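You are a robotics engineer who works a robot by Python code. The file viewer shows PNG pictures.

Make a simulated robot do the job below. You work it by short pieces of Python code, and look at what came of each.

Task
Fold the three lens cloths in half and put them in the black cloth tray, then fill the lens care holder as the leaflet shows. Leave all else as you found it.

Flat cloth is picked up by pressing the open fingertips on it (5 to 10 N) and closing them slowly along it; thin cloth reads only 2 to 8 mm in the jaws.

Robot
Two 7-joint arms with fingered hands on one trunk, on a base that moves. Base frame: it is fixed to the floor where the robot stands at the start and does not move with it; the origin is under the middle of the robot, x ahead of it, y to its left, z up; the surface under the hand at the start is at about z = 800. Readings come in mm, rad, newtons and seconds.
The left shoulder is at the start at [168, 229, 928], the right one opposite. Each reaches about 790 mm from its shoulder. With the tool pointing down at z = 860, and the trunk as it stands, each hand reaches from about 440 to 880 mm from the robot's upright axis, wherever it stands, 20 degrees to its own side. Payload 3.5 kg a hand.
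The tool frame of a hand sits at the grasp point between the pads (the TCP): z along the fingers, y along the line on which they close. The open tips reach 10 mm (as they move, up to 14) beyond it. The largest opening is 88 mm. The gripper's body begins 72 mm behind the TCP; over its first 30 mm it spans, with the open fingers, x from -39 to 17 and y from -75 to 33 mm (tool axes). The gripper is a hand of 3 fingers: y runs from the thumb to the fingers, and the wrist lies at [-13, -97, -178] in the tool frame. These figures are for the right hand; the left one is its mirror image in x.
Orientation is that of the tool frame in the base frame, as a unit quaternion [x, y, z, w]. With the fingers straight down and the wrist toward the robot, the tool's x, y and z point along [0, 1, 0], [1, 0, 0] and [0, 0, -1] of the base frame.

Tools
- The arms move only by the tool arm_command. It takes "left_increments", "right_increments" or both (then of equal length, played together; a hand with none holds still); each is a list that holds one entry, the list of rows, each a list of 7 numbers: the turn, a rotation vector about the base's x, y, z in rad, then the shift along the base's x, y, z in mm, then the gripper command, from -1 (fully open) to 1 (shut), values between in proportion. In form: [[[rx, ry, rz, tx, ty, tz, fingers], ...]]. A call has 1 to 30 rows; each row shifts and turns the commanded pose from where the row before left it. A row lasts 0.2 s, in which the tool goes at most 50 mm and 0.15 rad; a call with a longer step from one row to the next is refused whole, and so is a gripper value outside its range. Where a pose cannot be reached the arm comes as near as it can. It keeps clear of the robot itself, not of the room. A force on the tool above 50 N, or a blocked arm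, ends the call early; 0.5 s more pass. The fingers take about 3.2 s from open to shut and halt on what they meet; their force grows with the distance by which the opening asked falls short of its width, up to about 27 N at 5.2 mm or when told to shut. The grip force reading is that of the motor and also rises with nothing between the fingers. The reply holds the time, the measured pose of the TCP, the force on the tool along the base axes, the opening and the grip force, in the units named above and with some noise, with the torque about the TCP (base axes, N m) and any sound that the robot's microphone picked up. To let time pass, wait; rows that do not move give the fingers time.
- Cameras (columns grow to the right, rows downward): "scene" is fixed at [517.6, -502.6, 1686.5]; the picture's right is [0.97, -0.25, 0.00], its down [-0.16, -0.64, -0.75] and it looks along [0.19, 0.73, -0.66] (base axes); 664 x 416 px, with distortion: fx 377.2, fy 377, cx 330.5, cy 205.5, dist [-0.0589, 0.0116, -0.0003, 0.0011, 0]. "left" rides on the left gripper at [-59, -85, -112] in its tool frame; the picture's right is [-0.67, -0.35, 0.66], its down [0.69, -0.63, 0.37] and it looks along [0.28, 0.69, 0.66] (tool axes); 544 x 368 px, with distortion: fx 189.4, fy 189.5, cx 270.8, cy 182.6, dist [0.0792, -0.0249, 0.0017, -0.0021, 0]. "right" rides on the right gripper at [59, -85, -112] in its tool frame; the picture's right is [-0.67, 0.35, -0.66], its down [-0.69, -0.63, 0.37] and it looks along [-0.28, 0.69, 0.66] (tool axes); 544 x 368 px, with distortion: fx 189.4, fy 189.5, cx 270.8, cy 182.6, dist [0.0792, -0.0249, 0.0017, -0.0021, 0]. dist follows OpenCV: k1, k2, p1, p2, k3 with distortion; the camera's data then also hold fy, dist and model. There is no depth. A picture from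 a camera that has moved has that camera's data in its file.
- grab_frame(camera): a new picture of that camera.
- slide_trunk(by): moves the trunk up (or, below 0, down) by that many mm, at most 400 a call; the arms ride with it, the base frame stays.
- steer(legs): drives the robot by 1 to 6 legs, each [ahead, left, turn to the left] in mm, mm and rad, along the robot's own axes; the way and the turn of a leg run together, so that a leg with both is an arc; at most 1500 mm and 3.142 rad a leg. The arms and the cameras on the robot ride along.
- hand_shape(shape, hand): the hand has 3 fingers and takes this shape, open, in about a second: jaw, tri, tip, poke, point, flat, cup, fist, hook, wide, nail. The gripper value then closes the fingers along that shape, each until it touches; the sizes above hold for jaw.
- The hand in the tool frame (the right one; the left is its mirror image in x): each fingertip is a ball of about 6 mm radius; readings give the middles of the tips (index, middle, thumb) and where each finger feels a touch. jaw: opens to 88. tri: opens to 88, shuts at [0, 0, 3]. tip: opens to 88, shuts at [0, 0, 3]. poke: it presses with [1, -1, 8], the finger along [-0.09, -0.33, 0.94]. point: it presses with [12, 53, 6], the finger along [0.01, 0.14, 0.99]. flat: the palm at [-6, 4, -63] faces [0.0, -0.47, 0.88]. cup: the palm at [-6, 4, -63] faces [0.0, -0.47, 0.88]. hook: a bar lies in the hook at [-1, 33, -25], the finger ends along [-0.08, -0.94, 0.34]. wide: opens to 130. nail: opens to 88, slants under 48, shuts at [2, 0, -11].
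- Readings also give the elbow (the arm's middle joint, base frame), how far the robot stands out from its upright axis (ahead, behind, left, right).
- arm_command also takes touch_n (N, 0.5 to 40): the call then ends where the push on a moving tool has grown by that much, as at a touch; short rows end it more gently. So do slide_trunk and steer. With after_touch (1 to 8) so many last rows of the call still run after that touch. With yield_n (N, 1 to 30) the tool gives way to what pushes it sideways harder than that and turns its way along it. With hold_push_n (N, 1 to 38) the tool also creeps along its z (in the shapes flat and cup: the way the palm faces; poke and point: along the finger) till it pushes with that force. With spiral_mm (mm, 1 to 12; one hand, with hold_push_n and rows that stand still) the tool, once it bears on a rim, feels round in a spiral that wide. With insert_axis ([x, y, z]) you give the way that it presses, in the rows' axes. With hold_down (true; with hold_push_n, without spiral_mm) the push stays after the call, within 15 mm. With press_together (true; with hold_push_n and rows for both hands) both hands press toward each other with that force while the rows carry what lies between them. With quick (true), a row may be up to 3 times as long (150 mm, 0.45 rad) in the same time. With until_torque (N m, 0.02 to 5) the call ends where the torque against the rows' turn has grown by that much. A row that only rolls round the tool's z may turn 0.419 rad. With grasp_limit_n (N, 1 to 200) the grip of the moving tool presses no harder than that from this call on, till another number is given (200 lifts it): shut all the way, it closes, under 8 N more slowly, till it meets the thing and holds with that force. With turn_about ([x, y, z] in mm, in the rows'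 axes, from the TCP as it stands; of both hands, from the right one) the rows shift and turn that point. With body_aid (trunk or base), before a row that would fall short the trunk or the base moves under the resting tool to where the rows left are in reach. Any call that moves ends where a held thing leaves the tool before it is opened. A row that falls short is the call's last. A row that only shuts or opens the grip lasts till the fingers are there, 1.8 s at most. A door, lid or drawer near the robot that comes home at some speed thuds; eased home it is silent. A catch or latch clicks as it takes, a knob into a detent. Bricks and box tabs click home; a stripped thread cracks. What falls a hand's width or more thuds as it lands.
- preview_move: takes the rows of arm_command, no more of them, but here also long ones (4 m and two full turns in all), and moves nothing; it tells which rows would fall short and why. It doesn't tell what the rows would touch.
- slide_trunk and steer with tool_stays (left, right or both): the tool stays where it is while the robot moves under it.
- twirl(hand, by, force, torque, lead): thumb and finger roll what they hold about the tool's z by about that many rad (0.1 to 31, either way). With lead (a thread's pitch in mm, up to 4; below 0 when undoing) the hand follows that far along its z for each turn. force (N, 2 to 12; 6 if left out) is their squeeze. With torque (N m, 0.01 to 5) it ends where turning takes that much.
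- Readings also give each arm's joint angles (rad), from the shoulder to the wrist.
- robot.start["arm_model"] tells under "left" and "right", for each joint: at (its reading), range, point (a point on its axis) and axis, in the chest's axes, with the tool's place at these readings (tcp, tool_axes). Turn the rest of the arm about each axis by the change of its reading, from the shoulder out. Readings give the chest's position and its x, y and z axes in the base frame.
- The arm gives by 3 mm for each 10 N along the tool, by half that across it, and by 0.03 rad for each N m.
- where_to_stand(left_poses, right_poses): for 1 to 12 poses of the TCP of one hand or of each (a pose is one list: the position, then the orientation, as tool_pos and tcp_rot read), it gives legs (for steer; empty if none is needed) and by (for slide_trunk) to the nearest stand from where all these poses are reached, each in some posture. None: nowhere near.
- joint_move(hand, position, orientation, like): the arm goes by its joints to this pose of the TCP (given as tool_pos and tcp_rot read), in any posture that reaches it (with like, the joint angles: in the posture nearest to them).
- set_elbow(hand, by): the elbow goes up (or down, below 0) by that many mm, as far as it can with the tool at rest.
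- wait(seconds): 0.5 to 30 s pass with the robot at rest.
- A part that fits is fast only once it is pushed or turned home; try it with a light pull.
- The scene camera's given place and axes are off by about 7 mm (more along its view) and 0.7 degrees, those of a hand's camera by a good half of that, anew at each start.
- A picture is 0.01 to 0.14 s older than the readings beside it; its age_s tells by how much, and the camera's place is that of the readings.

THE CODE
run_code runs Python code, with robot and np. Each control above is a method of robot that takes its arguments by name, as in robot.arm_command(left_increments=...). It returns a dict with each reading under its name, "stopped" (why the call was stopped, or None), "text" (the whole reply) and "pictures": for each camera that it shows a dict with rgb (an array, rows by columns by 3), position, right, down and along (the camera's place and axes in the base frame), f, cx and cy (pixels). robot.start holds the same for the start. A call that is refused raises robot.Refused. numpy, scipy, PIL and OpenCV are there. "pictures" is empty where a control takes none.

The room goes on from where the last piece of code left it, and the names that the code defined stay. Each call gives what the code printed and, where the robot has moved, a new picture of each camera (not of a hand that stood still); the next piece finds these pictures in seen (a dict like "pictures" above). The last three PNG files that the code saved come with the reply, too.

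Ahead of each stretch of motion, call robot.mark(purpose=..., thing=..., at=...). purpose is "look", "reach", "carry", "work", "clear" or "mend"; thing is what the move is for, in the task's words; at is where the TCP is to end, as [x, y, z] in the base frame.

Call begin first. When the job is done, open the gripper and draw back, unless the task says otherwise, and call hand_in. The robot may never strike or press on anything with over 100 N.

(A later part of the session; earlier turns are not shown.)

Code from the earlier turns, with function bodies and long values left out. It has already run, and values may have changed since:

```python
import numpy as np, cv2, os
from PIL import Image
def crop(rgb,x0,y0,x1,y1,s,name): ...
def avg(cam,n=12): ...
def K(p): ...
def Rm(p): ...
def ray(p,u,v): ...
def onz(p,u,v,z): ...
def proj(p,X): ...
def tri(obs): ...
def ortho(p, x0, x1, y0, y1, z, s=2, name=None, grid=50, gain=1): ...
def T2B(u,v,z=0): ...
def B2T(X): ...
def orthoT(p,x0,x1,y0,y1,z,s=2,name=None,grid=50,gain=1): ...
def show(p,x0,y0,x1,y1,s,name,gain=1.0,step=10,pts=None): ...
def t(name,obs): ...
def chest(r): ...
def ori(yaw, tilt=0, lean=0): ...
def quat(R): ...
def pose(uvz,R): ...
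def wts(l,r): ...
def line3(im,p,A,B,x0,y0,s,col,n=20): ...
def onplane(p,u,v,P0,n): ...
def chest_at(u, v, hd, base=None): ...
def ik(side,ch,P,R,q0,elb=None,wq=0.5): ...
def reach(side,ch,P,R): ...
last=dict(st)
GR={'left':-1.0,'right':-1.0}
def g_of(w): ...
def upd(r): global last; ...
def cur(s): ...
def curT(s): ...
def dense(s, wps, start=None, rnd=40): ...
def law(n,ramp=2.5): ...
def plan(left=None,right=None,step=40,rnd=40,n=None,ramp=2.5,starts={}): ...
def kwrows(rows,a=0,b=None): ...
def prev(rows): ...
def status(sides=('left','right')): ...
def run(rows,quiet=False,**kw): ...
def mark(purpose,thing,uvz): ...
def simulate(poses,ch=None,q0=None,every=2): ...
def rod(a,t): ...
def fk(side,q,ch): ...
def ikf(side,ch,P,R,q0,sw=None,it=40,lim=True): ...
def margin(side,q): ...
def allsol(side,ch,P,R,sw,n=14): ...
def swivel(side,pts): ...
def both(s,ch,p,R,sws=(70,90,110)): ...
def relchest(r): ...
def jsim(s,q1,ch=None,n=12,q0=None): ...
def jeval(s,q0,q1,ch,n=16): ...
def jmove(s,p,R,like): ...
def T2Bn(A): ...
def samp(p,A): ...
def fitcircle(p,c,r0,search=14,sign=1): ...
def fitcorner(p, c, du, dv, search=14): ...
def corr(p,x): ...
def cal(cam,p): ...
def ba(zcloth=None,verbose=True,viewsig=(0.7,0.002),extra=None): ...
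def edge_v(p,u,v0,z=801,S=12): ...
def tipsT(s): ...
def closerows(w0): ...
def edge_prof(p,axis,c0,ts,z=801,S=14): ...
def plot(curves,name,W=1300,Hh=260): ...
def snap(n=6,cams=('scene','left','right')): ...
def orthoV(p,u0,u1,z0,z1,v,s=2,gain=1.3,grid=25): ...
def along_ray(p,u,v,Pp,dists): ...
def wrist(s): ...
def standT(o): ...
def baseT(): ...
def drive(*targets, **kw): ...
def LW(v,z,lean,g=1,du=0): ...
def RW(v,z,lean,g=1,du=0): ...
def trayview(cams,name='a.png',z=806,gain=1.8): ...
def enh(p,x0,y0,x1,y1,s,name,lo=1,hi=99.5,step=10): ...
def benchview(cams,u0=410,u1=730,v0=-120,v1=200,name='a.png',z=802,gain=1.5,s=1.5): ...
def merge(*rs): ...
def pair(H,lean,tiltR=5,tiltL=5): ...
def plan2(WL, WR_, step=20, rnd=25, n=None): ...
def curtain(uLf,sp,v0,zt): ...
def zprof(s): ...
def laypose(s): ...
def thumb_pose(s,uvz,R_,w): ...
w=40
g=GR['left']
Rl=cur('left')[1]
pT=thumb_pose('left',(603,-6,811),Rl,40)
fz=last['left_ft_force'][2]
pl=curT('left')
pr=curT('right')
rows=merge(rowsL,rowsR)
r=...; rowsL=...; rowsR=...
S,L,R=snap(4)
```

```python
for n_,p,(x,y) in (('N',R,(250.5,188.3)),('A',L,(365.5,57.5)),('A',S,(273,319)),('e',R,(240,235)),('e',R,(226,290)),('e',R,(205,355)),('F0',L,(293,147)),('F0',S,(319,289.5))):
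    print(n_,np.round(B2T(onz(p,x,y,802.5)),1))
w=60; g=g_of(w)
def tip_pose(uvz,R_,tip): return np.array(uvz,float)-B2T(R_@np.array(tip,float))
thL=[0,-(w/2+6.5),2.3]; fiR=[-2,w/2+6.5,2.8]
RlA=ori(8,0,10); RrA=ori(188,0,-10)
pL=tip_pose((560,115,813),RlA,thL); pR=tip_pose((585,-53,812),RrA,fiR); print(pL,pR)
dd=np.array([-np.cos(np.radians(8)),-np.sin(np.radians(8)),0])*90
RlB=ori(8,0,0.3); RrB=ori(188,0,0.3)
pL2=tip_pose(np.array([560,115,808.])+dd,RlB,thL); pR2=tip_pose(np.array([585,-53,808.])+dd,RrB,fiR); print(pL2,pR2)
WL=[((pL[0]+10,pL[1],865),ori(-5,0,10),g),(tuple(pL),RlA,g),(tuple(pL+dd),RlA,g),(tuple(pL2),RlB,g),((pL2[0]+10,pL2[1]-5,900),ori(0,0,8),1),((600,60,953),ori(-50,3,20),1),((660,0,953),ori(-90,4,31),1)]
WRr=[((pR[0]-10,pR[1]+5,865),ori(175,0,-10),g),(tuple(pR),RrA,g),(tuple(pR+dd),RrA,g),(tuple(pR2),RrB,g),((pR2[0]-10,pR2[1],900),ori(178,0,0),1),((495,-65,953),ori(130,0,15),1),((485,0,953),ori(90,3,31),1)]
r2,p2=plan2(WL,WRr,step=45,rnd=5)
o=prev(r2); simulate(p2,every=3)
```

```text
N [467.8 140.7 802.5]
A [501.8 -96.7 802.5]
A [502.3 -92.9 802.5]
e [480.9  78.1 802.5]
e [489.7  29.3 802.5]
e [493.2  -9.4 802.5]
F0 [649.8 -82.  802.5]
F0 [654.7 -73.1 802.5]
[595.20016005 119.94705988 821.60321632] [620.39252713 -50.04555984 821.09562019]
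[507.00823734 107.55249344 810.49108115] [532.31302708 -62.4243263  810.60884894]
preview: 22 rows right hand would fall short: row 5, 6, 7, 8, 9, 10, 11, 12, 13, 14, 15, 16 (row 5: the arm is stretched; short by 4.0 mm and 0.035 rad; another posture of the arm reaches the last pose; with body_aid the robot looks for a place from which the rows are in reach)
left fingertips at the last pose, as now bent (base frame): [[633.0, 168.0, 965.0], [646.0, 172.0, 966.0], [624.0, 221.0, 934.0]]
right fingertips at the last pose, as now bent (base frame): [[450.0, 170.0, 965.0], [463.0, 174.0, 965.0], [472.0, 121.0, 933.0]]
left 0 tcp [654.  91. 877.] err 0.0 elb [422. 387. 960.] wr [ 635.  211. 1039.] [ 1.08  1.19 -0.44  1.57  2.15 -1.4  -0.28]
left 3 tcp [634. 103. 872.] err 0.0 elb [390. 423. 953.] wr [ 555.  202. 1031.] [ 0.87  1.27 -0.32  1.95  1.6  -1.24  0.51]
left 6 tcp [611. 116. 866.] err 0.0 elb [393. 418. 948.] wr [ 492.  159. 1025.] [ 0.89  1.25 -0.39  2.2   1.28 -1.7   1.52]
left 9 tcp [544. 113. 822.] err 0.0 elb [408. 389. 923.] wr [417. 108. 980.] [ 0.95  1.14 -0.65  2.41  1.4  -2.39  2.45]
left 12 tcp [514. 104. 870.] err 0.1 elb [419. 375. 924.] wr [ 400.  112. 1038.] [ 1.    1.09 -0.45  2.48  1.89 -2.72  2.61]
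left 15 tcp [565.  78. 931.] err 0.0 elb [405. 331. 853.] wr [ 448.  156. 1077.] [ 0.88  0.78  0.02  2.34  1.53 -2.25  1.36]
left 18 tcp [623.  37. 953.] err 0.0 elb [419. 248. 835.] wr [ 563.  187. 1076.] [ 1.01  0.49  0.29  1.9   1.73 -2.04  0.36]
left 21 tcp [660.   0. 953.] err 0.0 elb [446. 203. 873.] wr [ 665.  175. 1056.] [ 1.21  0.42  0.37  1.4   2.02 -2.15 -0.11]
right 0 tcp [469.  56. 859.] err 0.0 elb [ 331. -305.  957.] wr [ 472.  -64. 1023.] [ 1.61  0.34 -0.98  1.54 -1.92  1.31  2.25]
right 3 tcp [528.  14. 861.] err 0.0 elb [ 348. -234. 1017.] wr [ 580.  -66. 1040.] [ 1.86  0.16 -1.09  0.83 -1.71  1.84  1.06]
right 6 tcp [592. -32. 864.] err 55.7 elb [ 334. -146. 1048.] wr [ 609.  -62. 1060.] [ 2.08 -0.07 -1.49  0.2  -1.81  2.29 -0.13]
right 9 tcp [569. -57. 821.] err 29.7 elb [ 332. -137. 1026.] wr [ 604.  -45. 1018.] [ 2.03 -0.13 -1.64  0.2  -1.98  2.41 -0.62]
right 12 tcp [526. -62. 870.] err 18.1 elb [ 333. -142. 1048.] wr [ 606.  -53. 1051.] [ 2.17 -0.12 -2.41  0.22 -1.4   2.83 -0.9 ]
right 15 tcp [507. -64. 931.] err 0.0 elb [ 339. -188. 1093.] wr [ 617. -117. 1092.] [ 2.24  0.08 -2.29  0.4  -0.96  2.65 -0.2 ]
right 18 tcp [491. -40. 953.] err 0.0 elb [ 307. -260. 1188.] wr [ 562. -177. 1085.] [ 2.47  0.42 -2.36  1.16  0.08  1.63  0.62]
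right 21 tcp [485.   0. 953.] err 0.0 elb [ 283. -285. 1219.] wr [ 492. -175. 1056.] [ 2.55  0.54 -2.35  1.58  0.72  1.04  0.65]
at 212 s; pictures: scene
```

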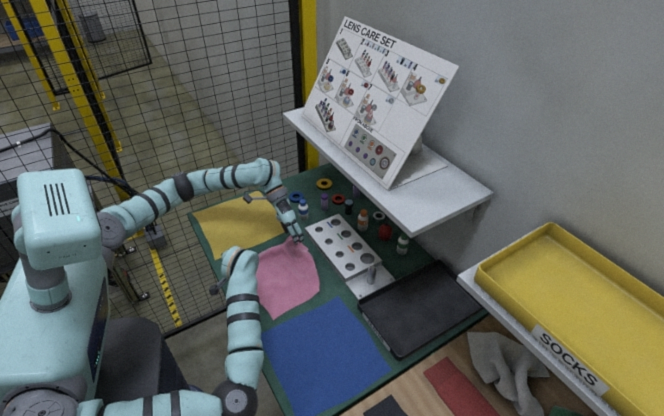

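```python
w=60; g=g_of(w); Rr=ori(98,2,0.4)
P0=np.array([522,26.5,814.5])
rows,poses=plan(right=[((P0[0]-6,P0[1]+4,838),Rr,g),(tuple(P0),Rr,g)],step=16,rnd=15)
o=prev(rows)
mark('mend','pink lens cloth: draw it straight',P0)
r=run(rows); print(tipsT('right'))
r=run({'right':[[0,0,0,0,0,-2.5,g],[0,0,0,0,0,0,g],[0,0,0,0,0,0,g],[0,0,0,0,0,0,g]]},hold_push_n=7)
print(tipsT('right'))
fz=last['right_ft_force'][2]
if 2.5<abs(fz)<11 and not r['stopped']:
    pr=curT('right')
    rows,poses=plan(right=[((pr[0]-77,pr[1]+0,pr[2]),ori(95,2,0.4),g)],step=11)
    mark('mend','pink lens cloth: draw it straight',(pr[0]-77,pr[1],pr[2]))
    r=run(rows)
    print(tipsT('right'))
S,L,R=snap(4)
enh(S,205,215,335,330,8,'s.png'); enh(L,260,0,544,368,3,'l.png',step=20)
benchview([S,L,R],380,740,-140,220,'a.png',z=803,s=1.6)
```

```text
preview: 9 rows every row is in reach
right fingertips at the last pose, as now bent (base frame): [[474.0, 206.0, 811.0], [487.0, 212.0, 810.0], [505.0, 152.0, 810.0]]
   >> right joints allow a turn about the tool's z of: [0.698, -0.524]
t 214.4 stopped None base [-4. 21.] -17.2 chest [54.9, 22.4, 1024.8]
  right [523.   26.7 814. ] F [-0.7  0.  -1. ] w 62.6 gf 0.1 elbow [ 339. -276.  971.] q [ 1.68  0.26 -1.07  1.16 -1.79  1.43  1.85]
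[[513.59952252  60.84663753 811.79898793]
 [527.30456622  63.57072391 810.57786941]
 [528.38095307  -9.87782814 810.12887823]]
   >> right joints allow a turn about the tool's z of: [0.698, -0.524]
t 215.7 stopped None base [-4. 21.] -17.2 chest [54.0, 21.5, 1024.9]
  right [523.2  25.9 809.3] F [-0.2 -4.2  8.5] w 46.4 gf 2.2 elbow [ 339. -275.  971.] q [ 1.68  0.25 -1.08  1.16 -1.8   1.43  1.84]
[[515.49942786  49.5821428  806.30108512]
 [528.57661012  53.58681636 806.58374026]
 [527.77304418  -6.37250246 806.42763908]]
   >> right joints allow a turn about the tool's z of: [0.698, -1.396]
t 217.9 stopped None base [-4. 21.] -17.2 chest [54.8, 22.2, 1024.9]
  right [447.5  27.  809.1] F [5.1 0.5 7.7] w 44.4 gf 0.3 elbow [ 324. -322.  951.] q [ 1.58  0.39 -1.09  1.61 -1.93  1.34  2.22]
[[441.33513679  52.01947641 805.74058846]
 [455.17492391  55.16519536 806.58007928]
 [454.53203167  -3.78324463 807.10744259]]
at 218 s; pictures: scene, right, s.png, l.png, a.png
```

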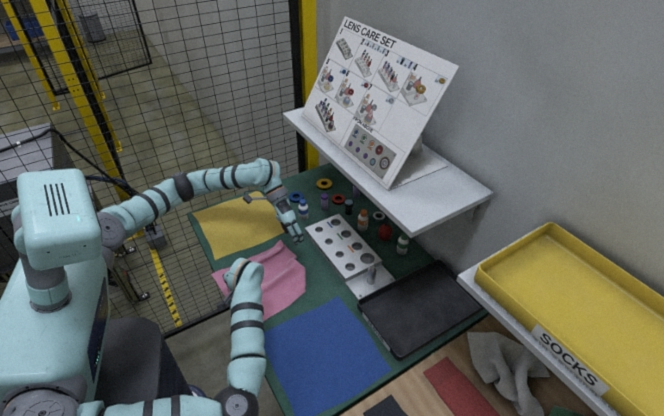

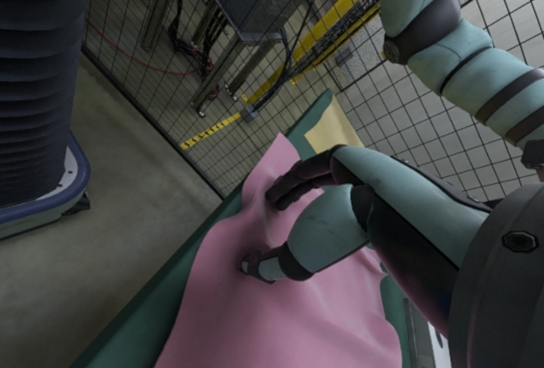

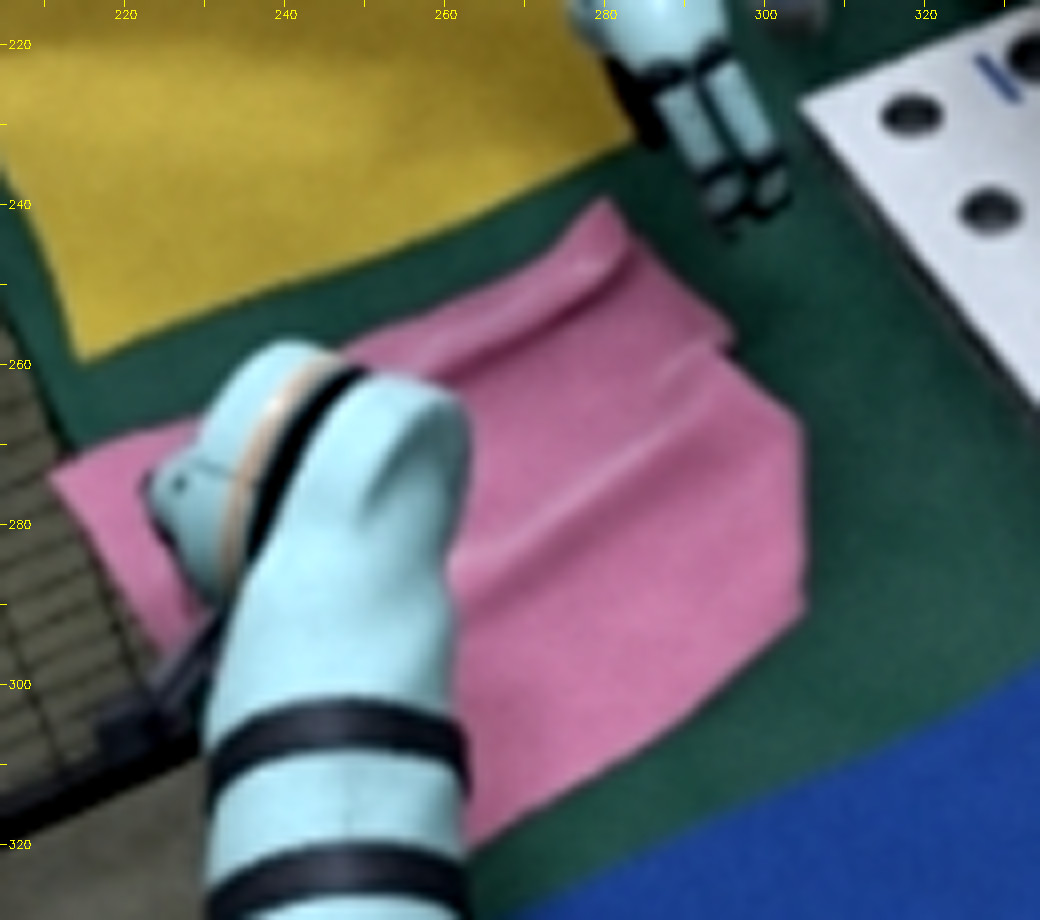

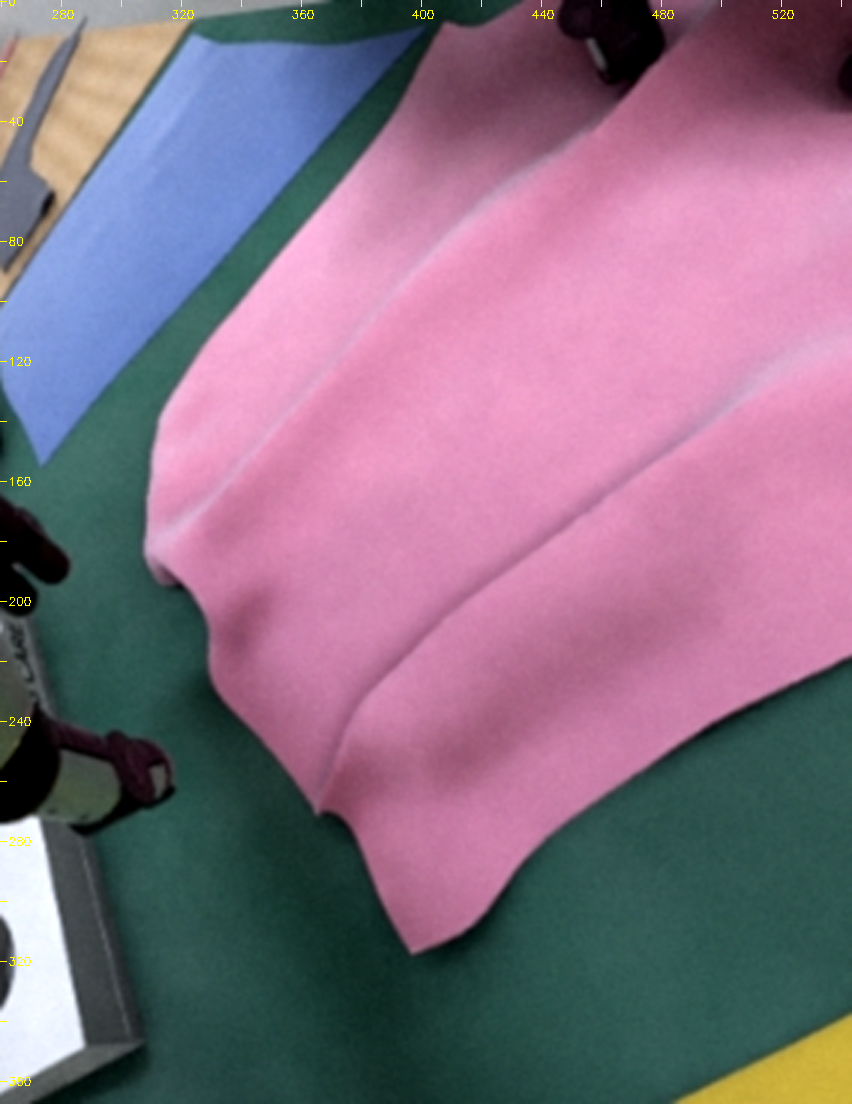

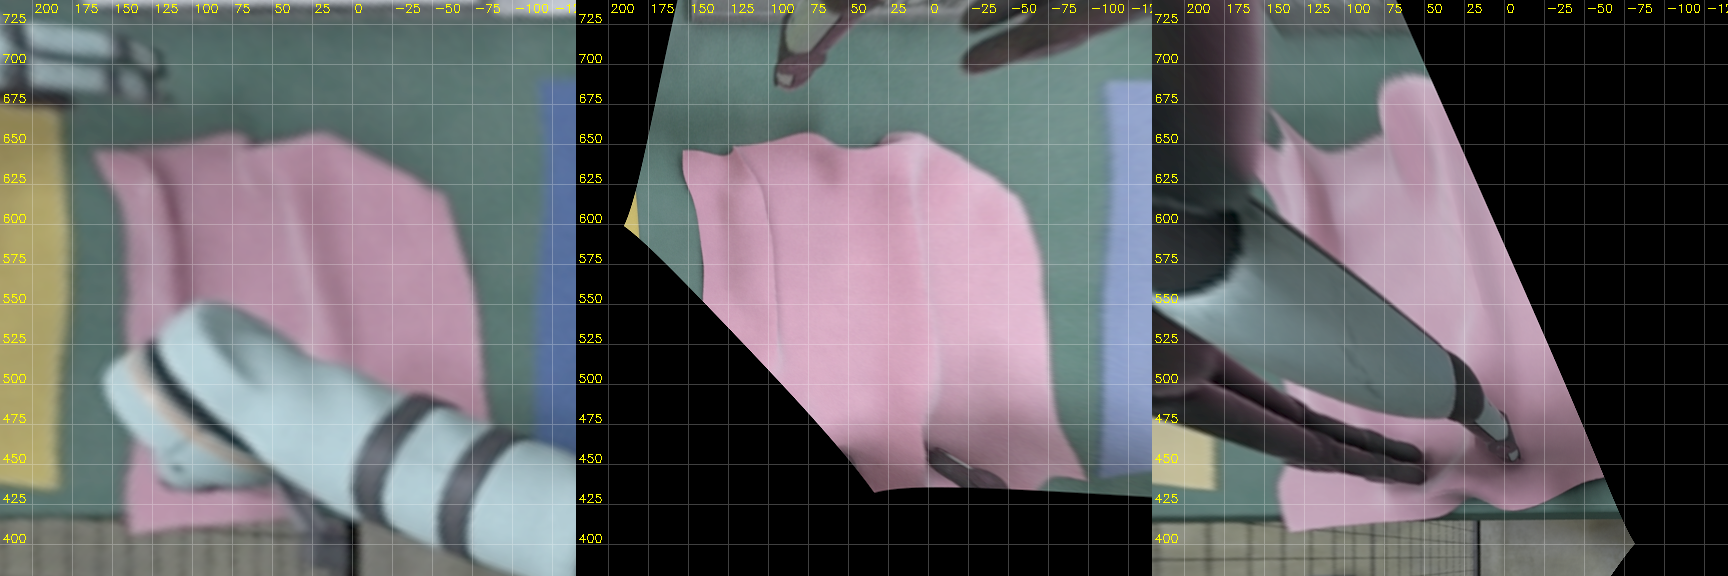

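```python
g=GR['right']
mark('work','pink lens cloth: gather its centre line',curT('right'))
r=run({'right':[[0,0,0,0,0,0,g],[0,0,0,0,0,0,1.0],[0,0,0,0,0,0,1.0],[0,0,0,0,0,0,1.0]]},hold_push_n=6.5)
print(tipsT('right'))
S,L,R=snap(4)
enh(R,150,100,420,368,3,'r.png',step=20)
benchview([S,L,R],380,740,-140,220,'a.png',z=803,s=1.6)
```

```text
>> right joints allow a turn about the tool's z of: [0.698, -1.396]
t 219.4 stopped None base [-4. 21.] -17.2 chest [53.0, 21.7, 1025.0]
  right [443.6  27.8 807.4] F [-4.5  0.9  6.8] w 11.3 gf 26.4 elbow [ 324. -322.  949.] q [ 1.57  0.39 -1.09  1.62 -1.93  1.34  2.24]
[[438.89780499  34.45819749 805.5565591 ]
 [451.52640198  36.56957767 806.86446274]
 [444.25050049  24.63913183 809.97182812]]
at 220 s; pictures: scene, right, r.png, a.png
```

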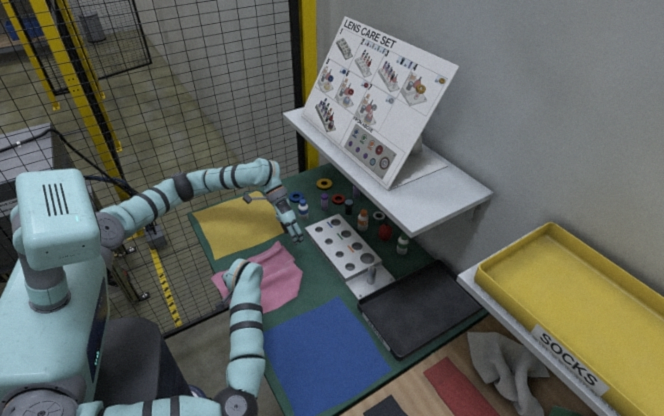

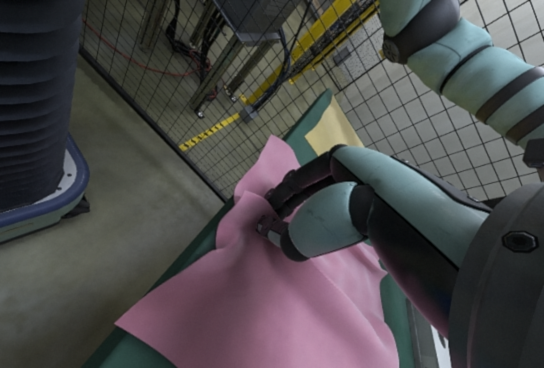

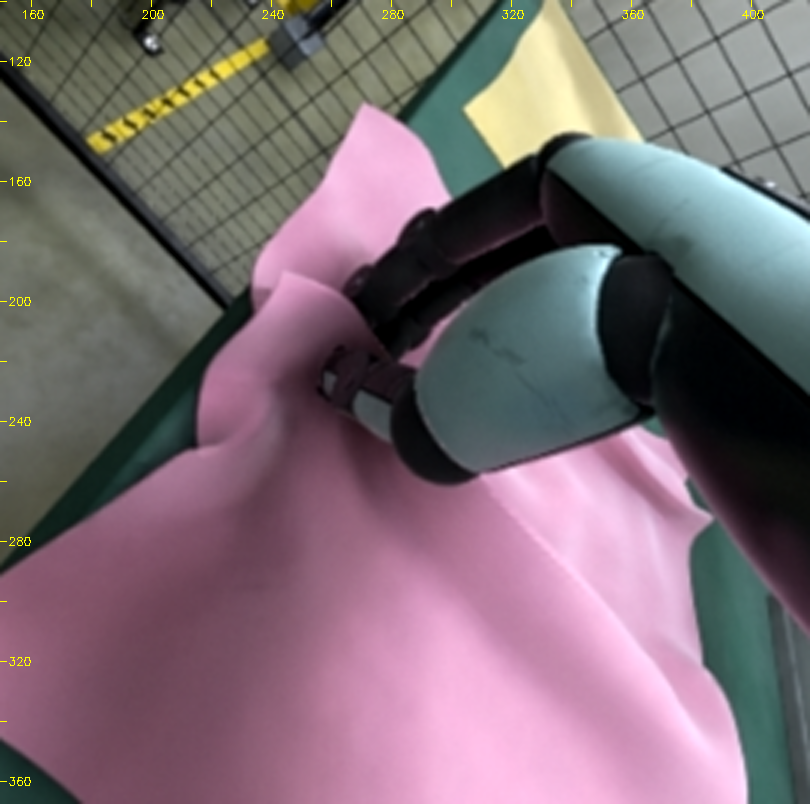

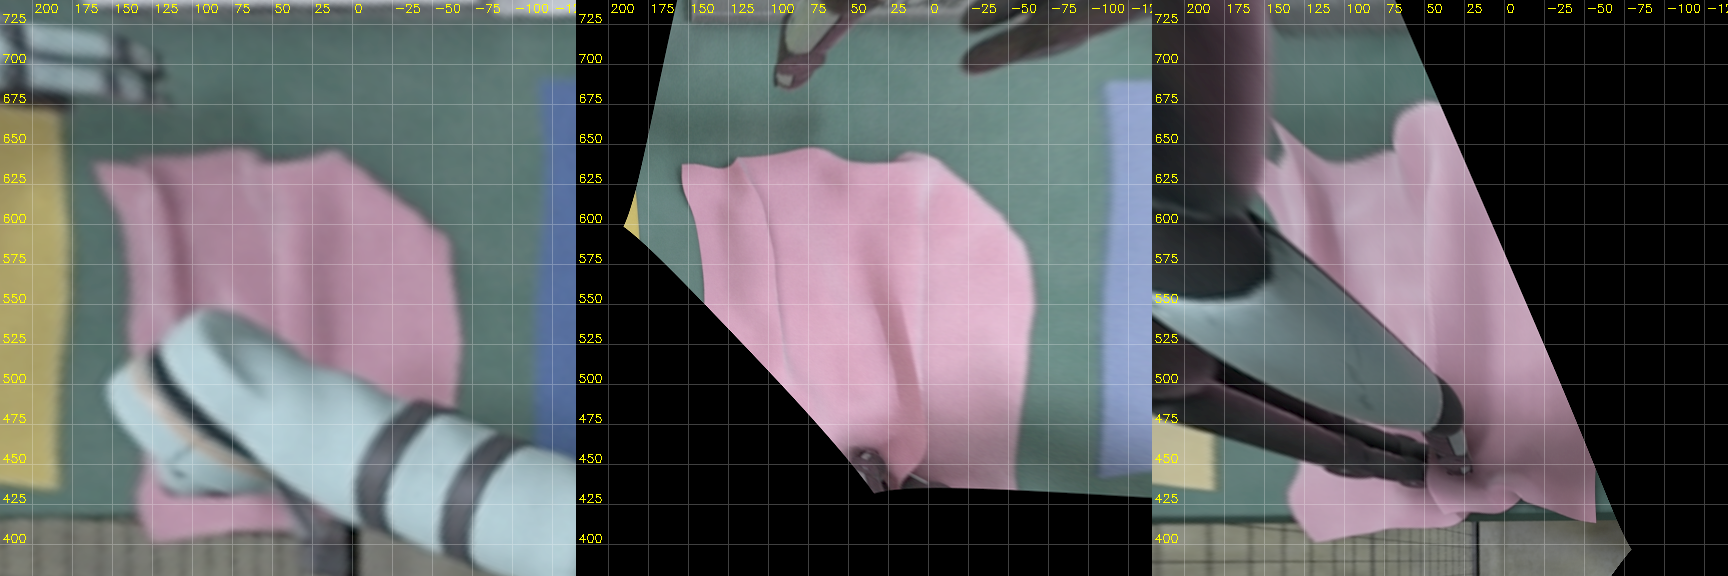

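```python
pr=curT('right'); pl=curT('left')
rowsR,poses=plan(right=[((pr[0]-3,pr[1]+1,822),cur('right')[1],1.0),((378,52,830),ori(92,2,3),1.0)],step=11,rnd=8)
rowsL,poses=plan(left=[((575,60,868),ori(-88,4,2),g_of(62))],n=len(rowsR['right']))
rows=merge(rowsL,rowsR); o=prev(rows)
mark('mend','pink lens cloth: draw it straight',(378,52,830))
if 'every row' in o['text']: r=run(rows)
S,L,R=snap(4)
enh(S,195,215,325,330,8,'s.png'); enh(L,260,0,544,368,3,'l.png',step=20)
benchview([S,L,R],340,700,-140,220,'a.png',z=803,s=1.6)
```

```text
preview: 10 rows every row is in reach
left fingertips at the last pose, as now bent (base frame): [[538.0, 198.0, 865.0], [551.0, 203.0, 866.0], [523.0, 258.0, 863.0]]
right fingertips at the last pose, as now bent (base frame): [[341.0, 166.0, 824.0], [353.0, 171.0, 825.0], [350.0, 158.0, 827.0]]
   >> left joints allow a turn about the tool's z of: [1.047, -2.094] | right joints allow a turn about the tool's z of: [0.524, -1.745]
t 222.7 stopped None base [-4. 21.] -17.2 chest [54.5, 22.1, 1024.8]
  left [576.6  60.4 867. ] F [ 1.8  1.2 -0.6] w 61.4 gf 0.1 elbow [417. 396. 972.] q [ 1.09  1.24 -0.52  1.88  2.1  -1.42 -0.07]
  right [380.1  51.2 827. ] F [-0.2  0.2 -0.2] w 3.6 gf 26.6 elbow [ 320. -327.  942.] q [ 1.54  0.4  -1.08  1.9  -2.09  1.32  2.57]
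at 223 s; pictures: scene, right, left, s.png, l.png, a.png
```

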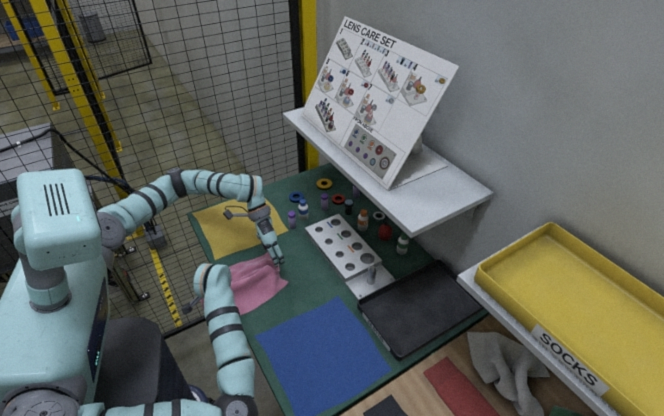

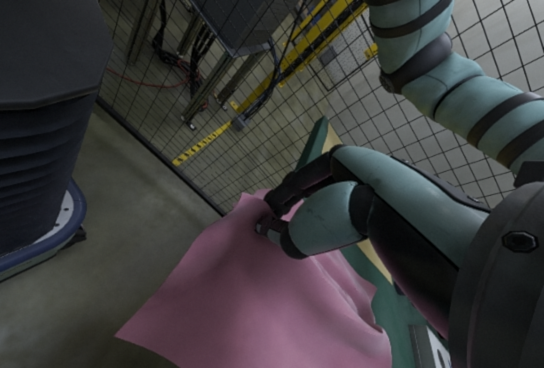

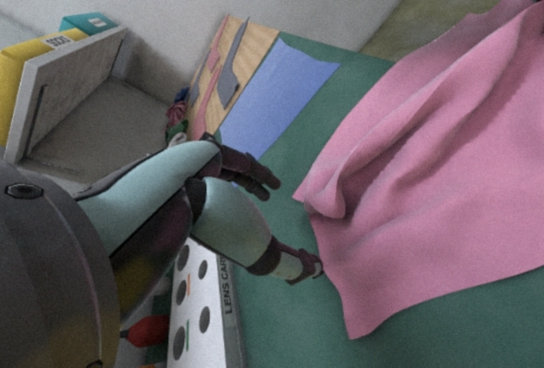

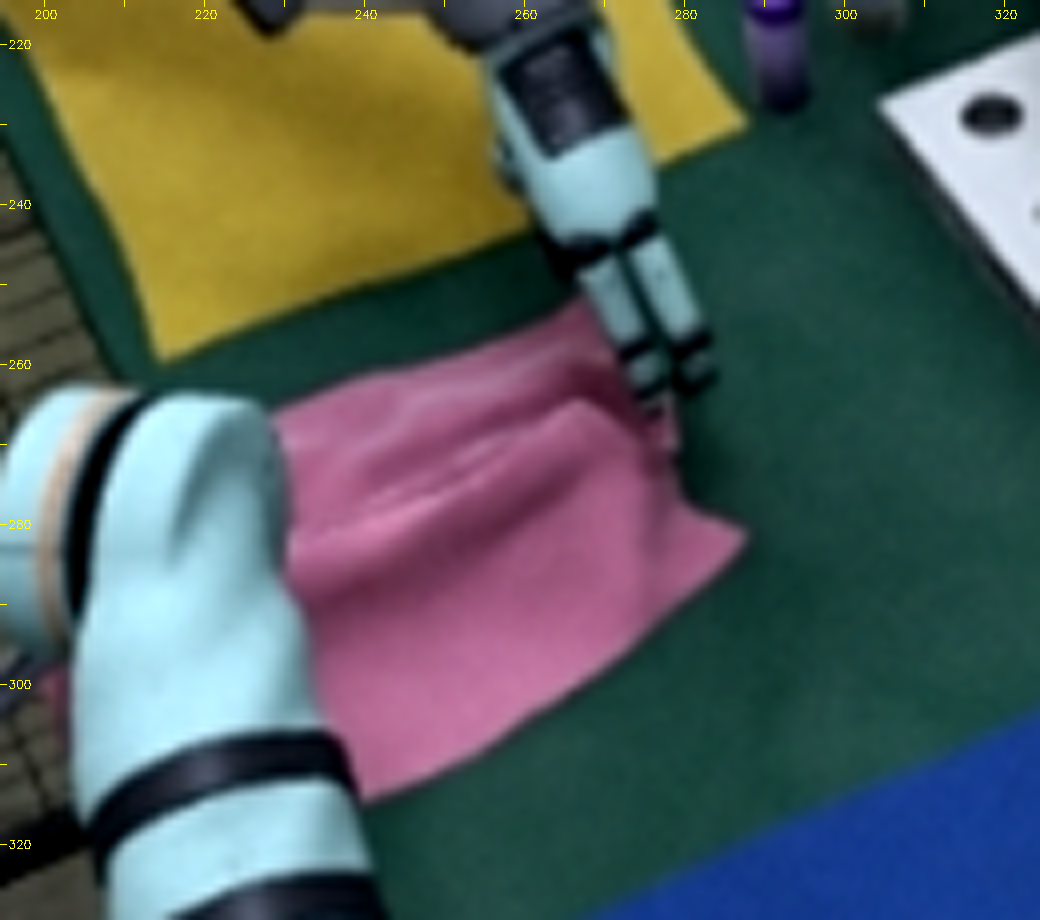

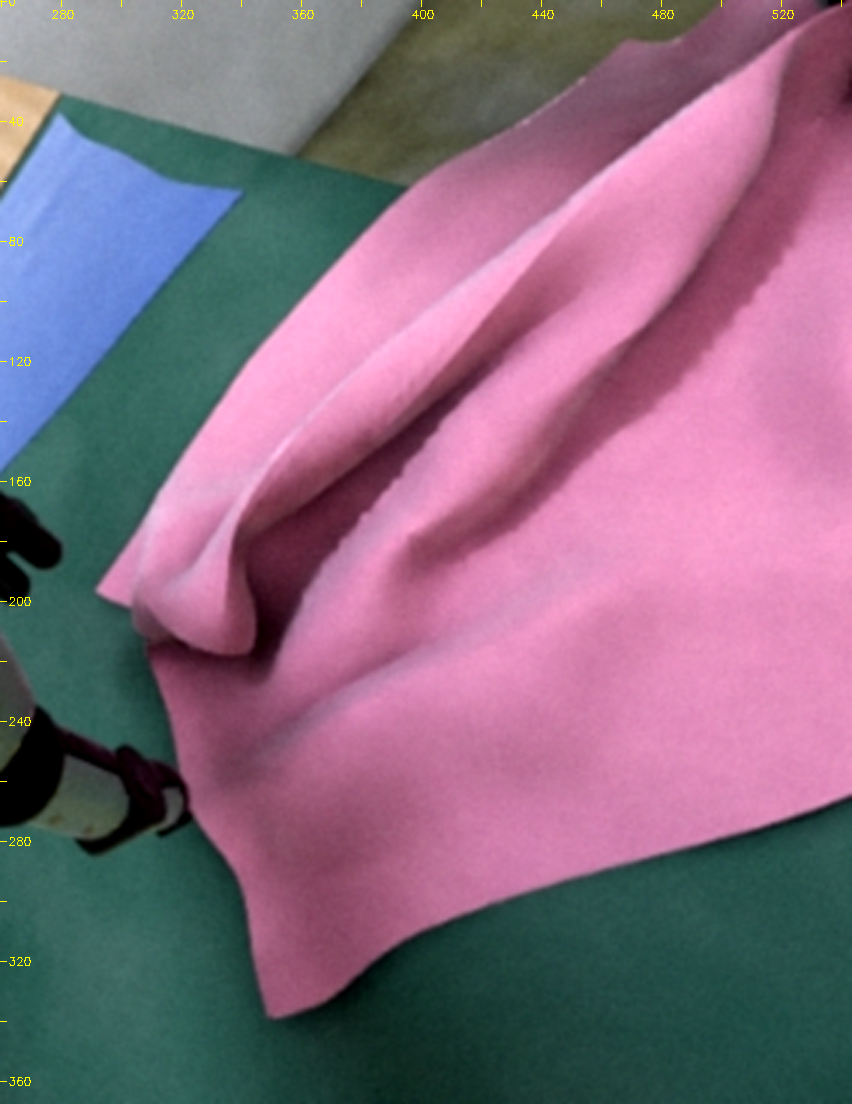

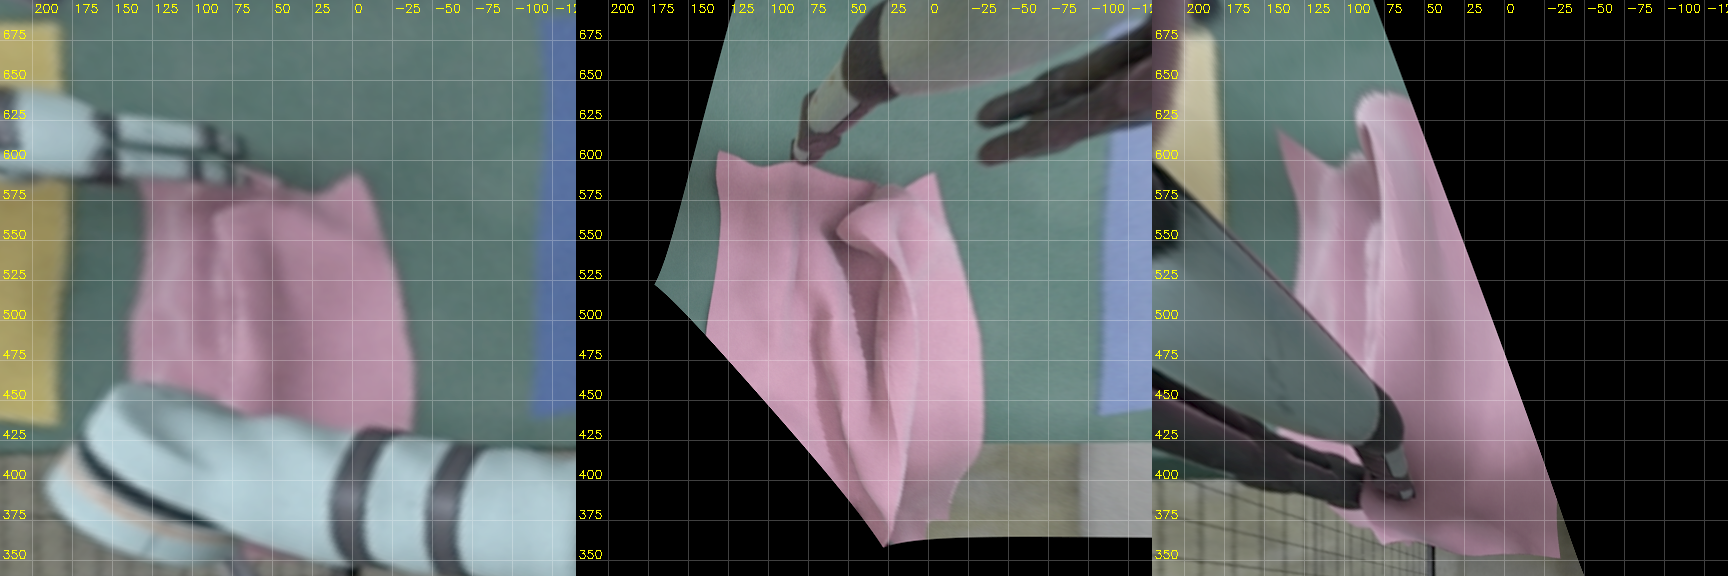

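```python
w=62; g=g_of(w); Rl=ori(-88,4,8)
pT=tip_pose((577,4,812),Rl,[0,-(w/2+6.5),2.3])
rows,poses=plan(left=[((pT[0],pT[1]-2,852),Rl,g),(tuple(pT),Rl,g)],step=20,rnd=20)
o=prev(rows)
mark('mend','pink lens cloth: flatten its far edge',pT)
r=run(rows); print(tipsT('left'))
S,L,R=snap(3)
enh(L,240,100,500,368,3,'l.png',step=20)
benchview([S,L,R],340,700,-140,220,'a.png',z=803,s=1.6)
```

```text
preview: 9 rows every row is in reach
left fingertips at the last pose, as now bent (base frame): [[569.0, 104.0, 821.0], [583.0, 110.0, 822.0], [550.0, 175.0, 812.0]]
   >> left joints allow a turn about the tool's z of: [1.745, -1.571]
t 224.9 stopped None base [-4. 21.] -17.2 chest [54.6, 21.8, 1024.8]
  left [577.9 -33.1 819.8] F [1.1 1.1 0.5] w 61.4 gf 0.0 elbow [438. 335. 919.] q [ 1.11  0.97 -0.61  1.8   1.83 -1.27 -0.06]
[[574.0602744  -70.06743415 821.59768651]
 [589.00220134 -69.51747814 822.80033677]
 [576.79887968   2.93766526 811.553509  ]]
at 225 s; pictures: scene, left, l.png, a.png
```

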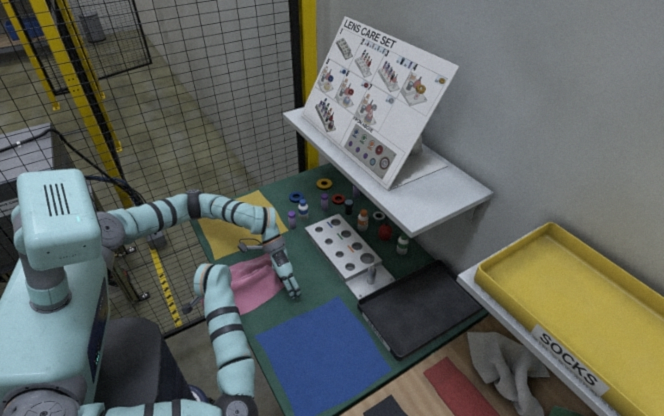

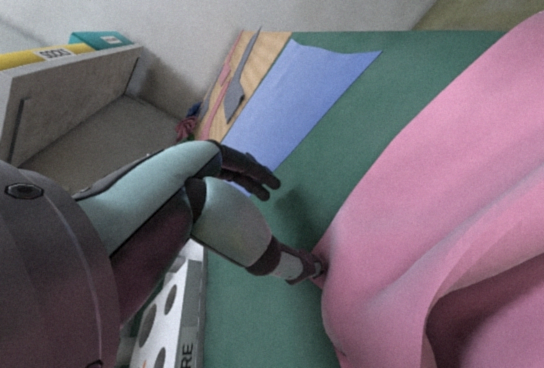

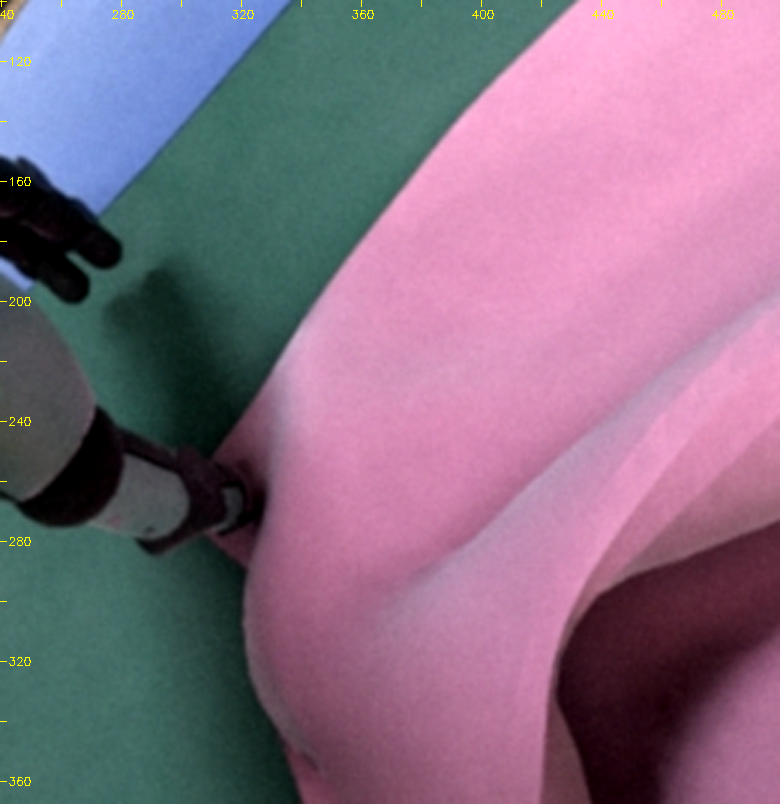

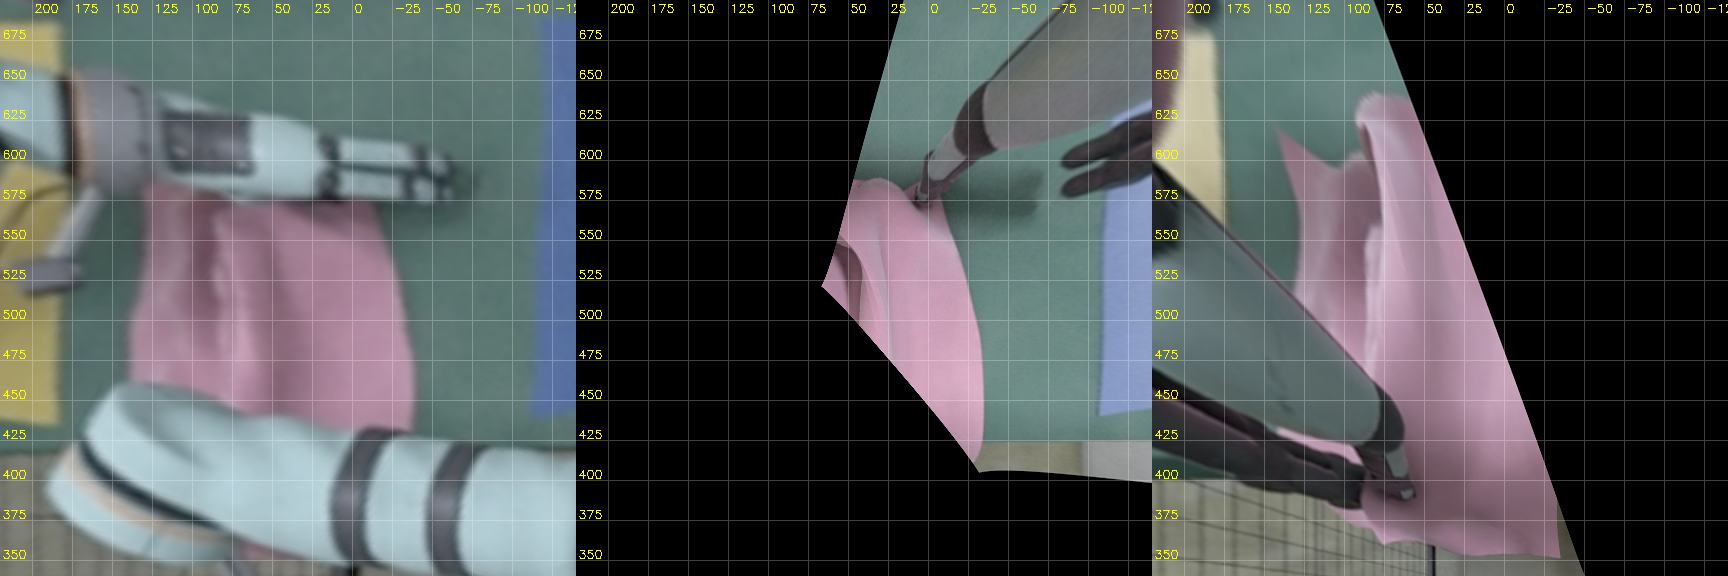

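```python
g=GR['left']; d=T2B(-1,4,0)
r=run({'left':[[0,0,0,float(d[0]),float(d[1]),-2.5,g],[0,0,0,0,0,0,g],[0,0,0,0,0,0,g],[0,0,0,0,0,0,g]]},hold_push_n=6)
print(tipsT('left'))
fz=last['left_ft_force'][2]
if 2.5<abs(fz)<11 and not r['stopped']:
    pl=curT('left'); pr=curT('right')
    rows,poses=plan2([((pl[0]-6,pl[1]-96,pl[2]),cur('left')[1],g)],[((390,20,824),ori(91,2,3),1.0)],step=12)
    o=prev(rows)
    mark('mend','pink lens cloth: flatten its far edge',(pl[0]-6,pl[1]-96,pl[2]))
    if 'every row' in o['text']: r=run(rows)
    print(tipsT('left'))
S,L,R=snap(4)
enh(S,195,215,335,335,8,'s.png'); enh(R,100,100,450,368,3,'r.png',step=20)
benchview([S,L,R],340,700,-140,220,'a.png',z=803,s=1.6)
```

```text
>> left joints allow a turn about the tool's z of: [3.84, -1.571]
t 226.0 stopped None base [-4. 21.] -17.2 chest [53.8, 21.5, 1024.9]
  left [576.7 -29.5 815.1] F [ 0.3 -0.7  6.6] w 61.4 gf 0.0 elbow [437. 337. 918.] q [ 1.1   0.98 -0.61  1.8   1.83 -1.27 -0.07]
[[572.89225438 -66.46458321 816.67812739]
 [587.83054221 -65.91537093 817.92549366]
 [576.94250126   6.80233709 806.83110298]]
preview: 10 rows every row is in reach
left fingertips at the last pose, as now bent (base frame): [[590.0, 13.0, 814.0], [604.0, 19.0, 815.0], [572.0, 85.0, 804.0]]
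right fingertips at the last pose, as now bent (base frame): [[360.0, 138.0, 821.0], [370.0, 144.0, 822.0], [369.0, 132.0, 824.0]]
   >> left joints allow a turn about the tool's z of: [4.014, -0.873] | right joints allow a turn about the tool's z of: [0.524, -2.094]
t 228.6 stopped None base [-4. 21.] -17.2 chest [53.7, 21.8, 1024.9]
  left [ 570.8 -125.   814.6] F [0.  5.4 4.9] w 58.2 gf 0.0 elbow [461. 254. 914.] q [ 1.28  0.74 -0.74  1.65  1.67 -1.27  0.06]
  right [389.7  20.  824.8] F [-1.5  0.8 -0.6] w 3.5 gf 27.2 elbow [ 309. -354.  940.] q [ 1.51  0.49 -1.06  1.93 -2.06  1.32  2.52]
[[ 566.94416716 -161.91890731  816.02764541]
 [ 581.88419208 -161.37378574  817.25585469]
 [ 569.72559396  -89.23231712  807.37471111]]
at 229 s; pictures: scene, right, left, s.png, r.png, a.png
```

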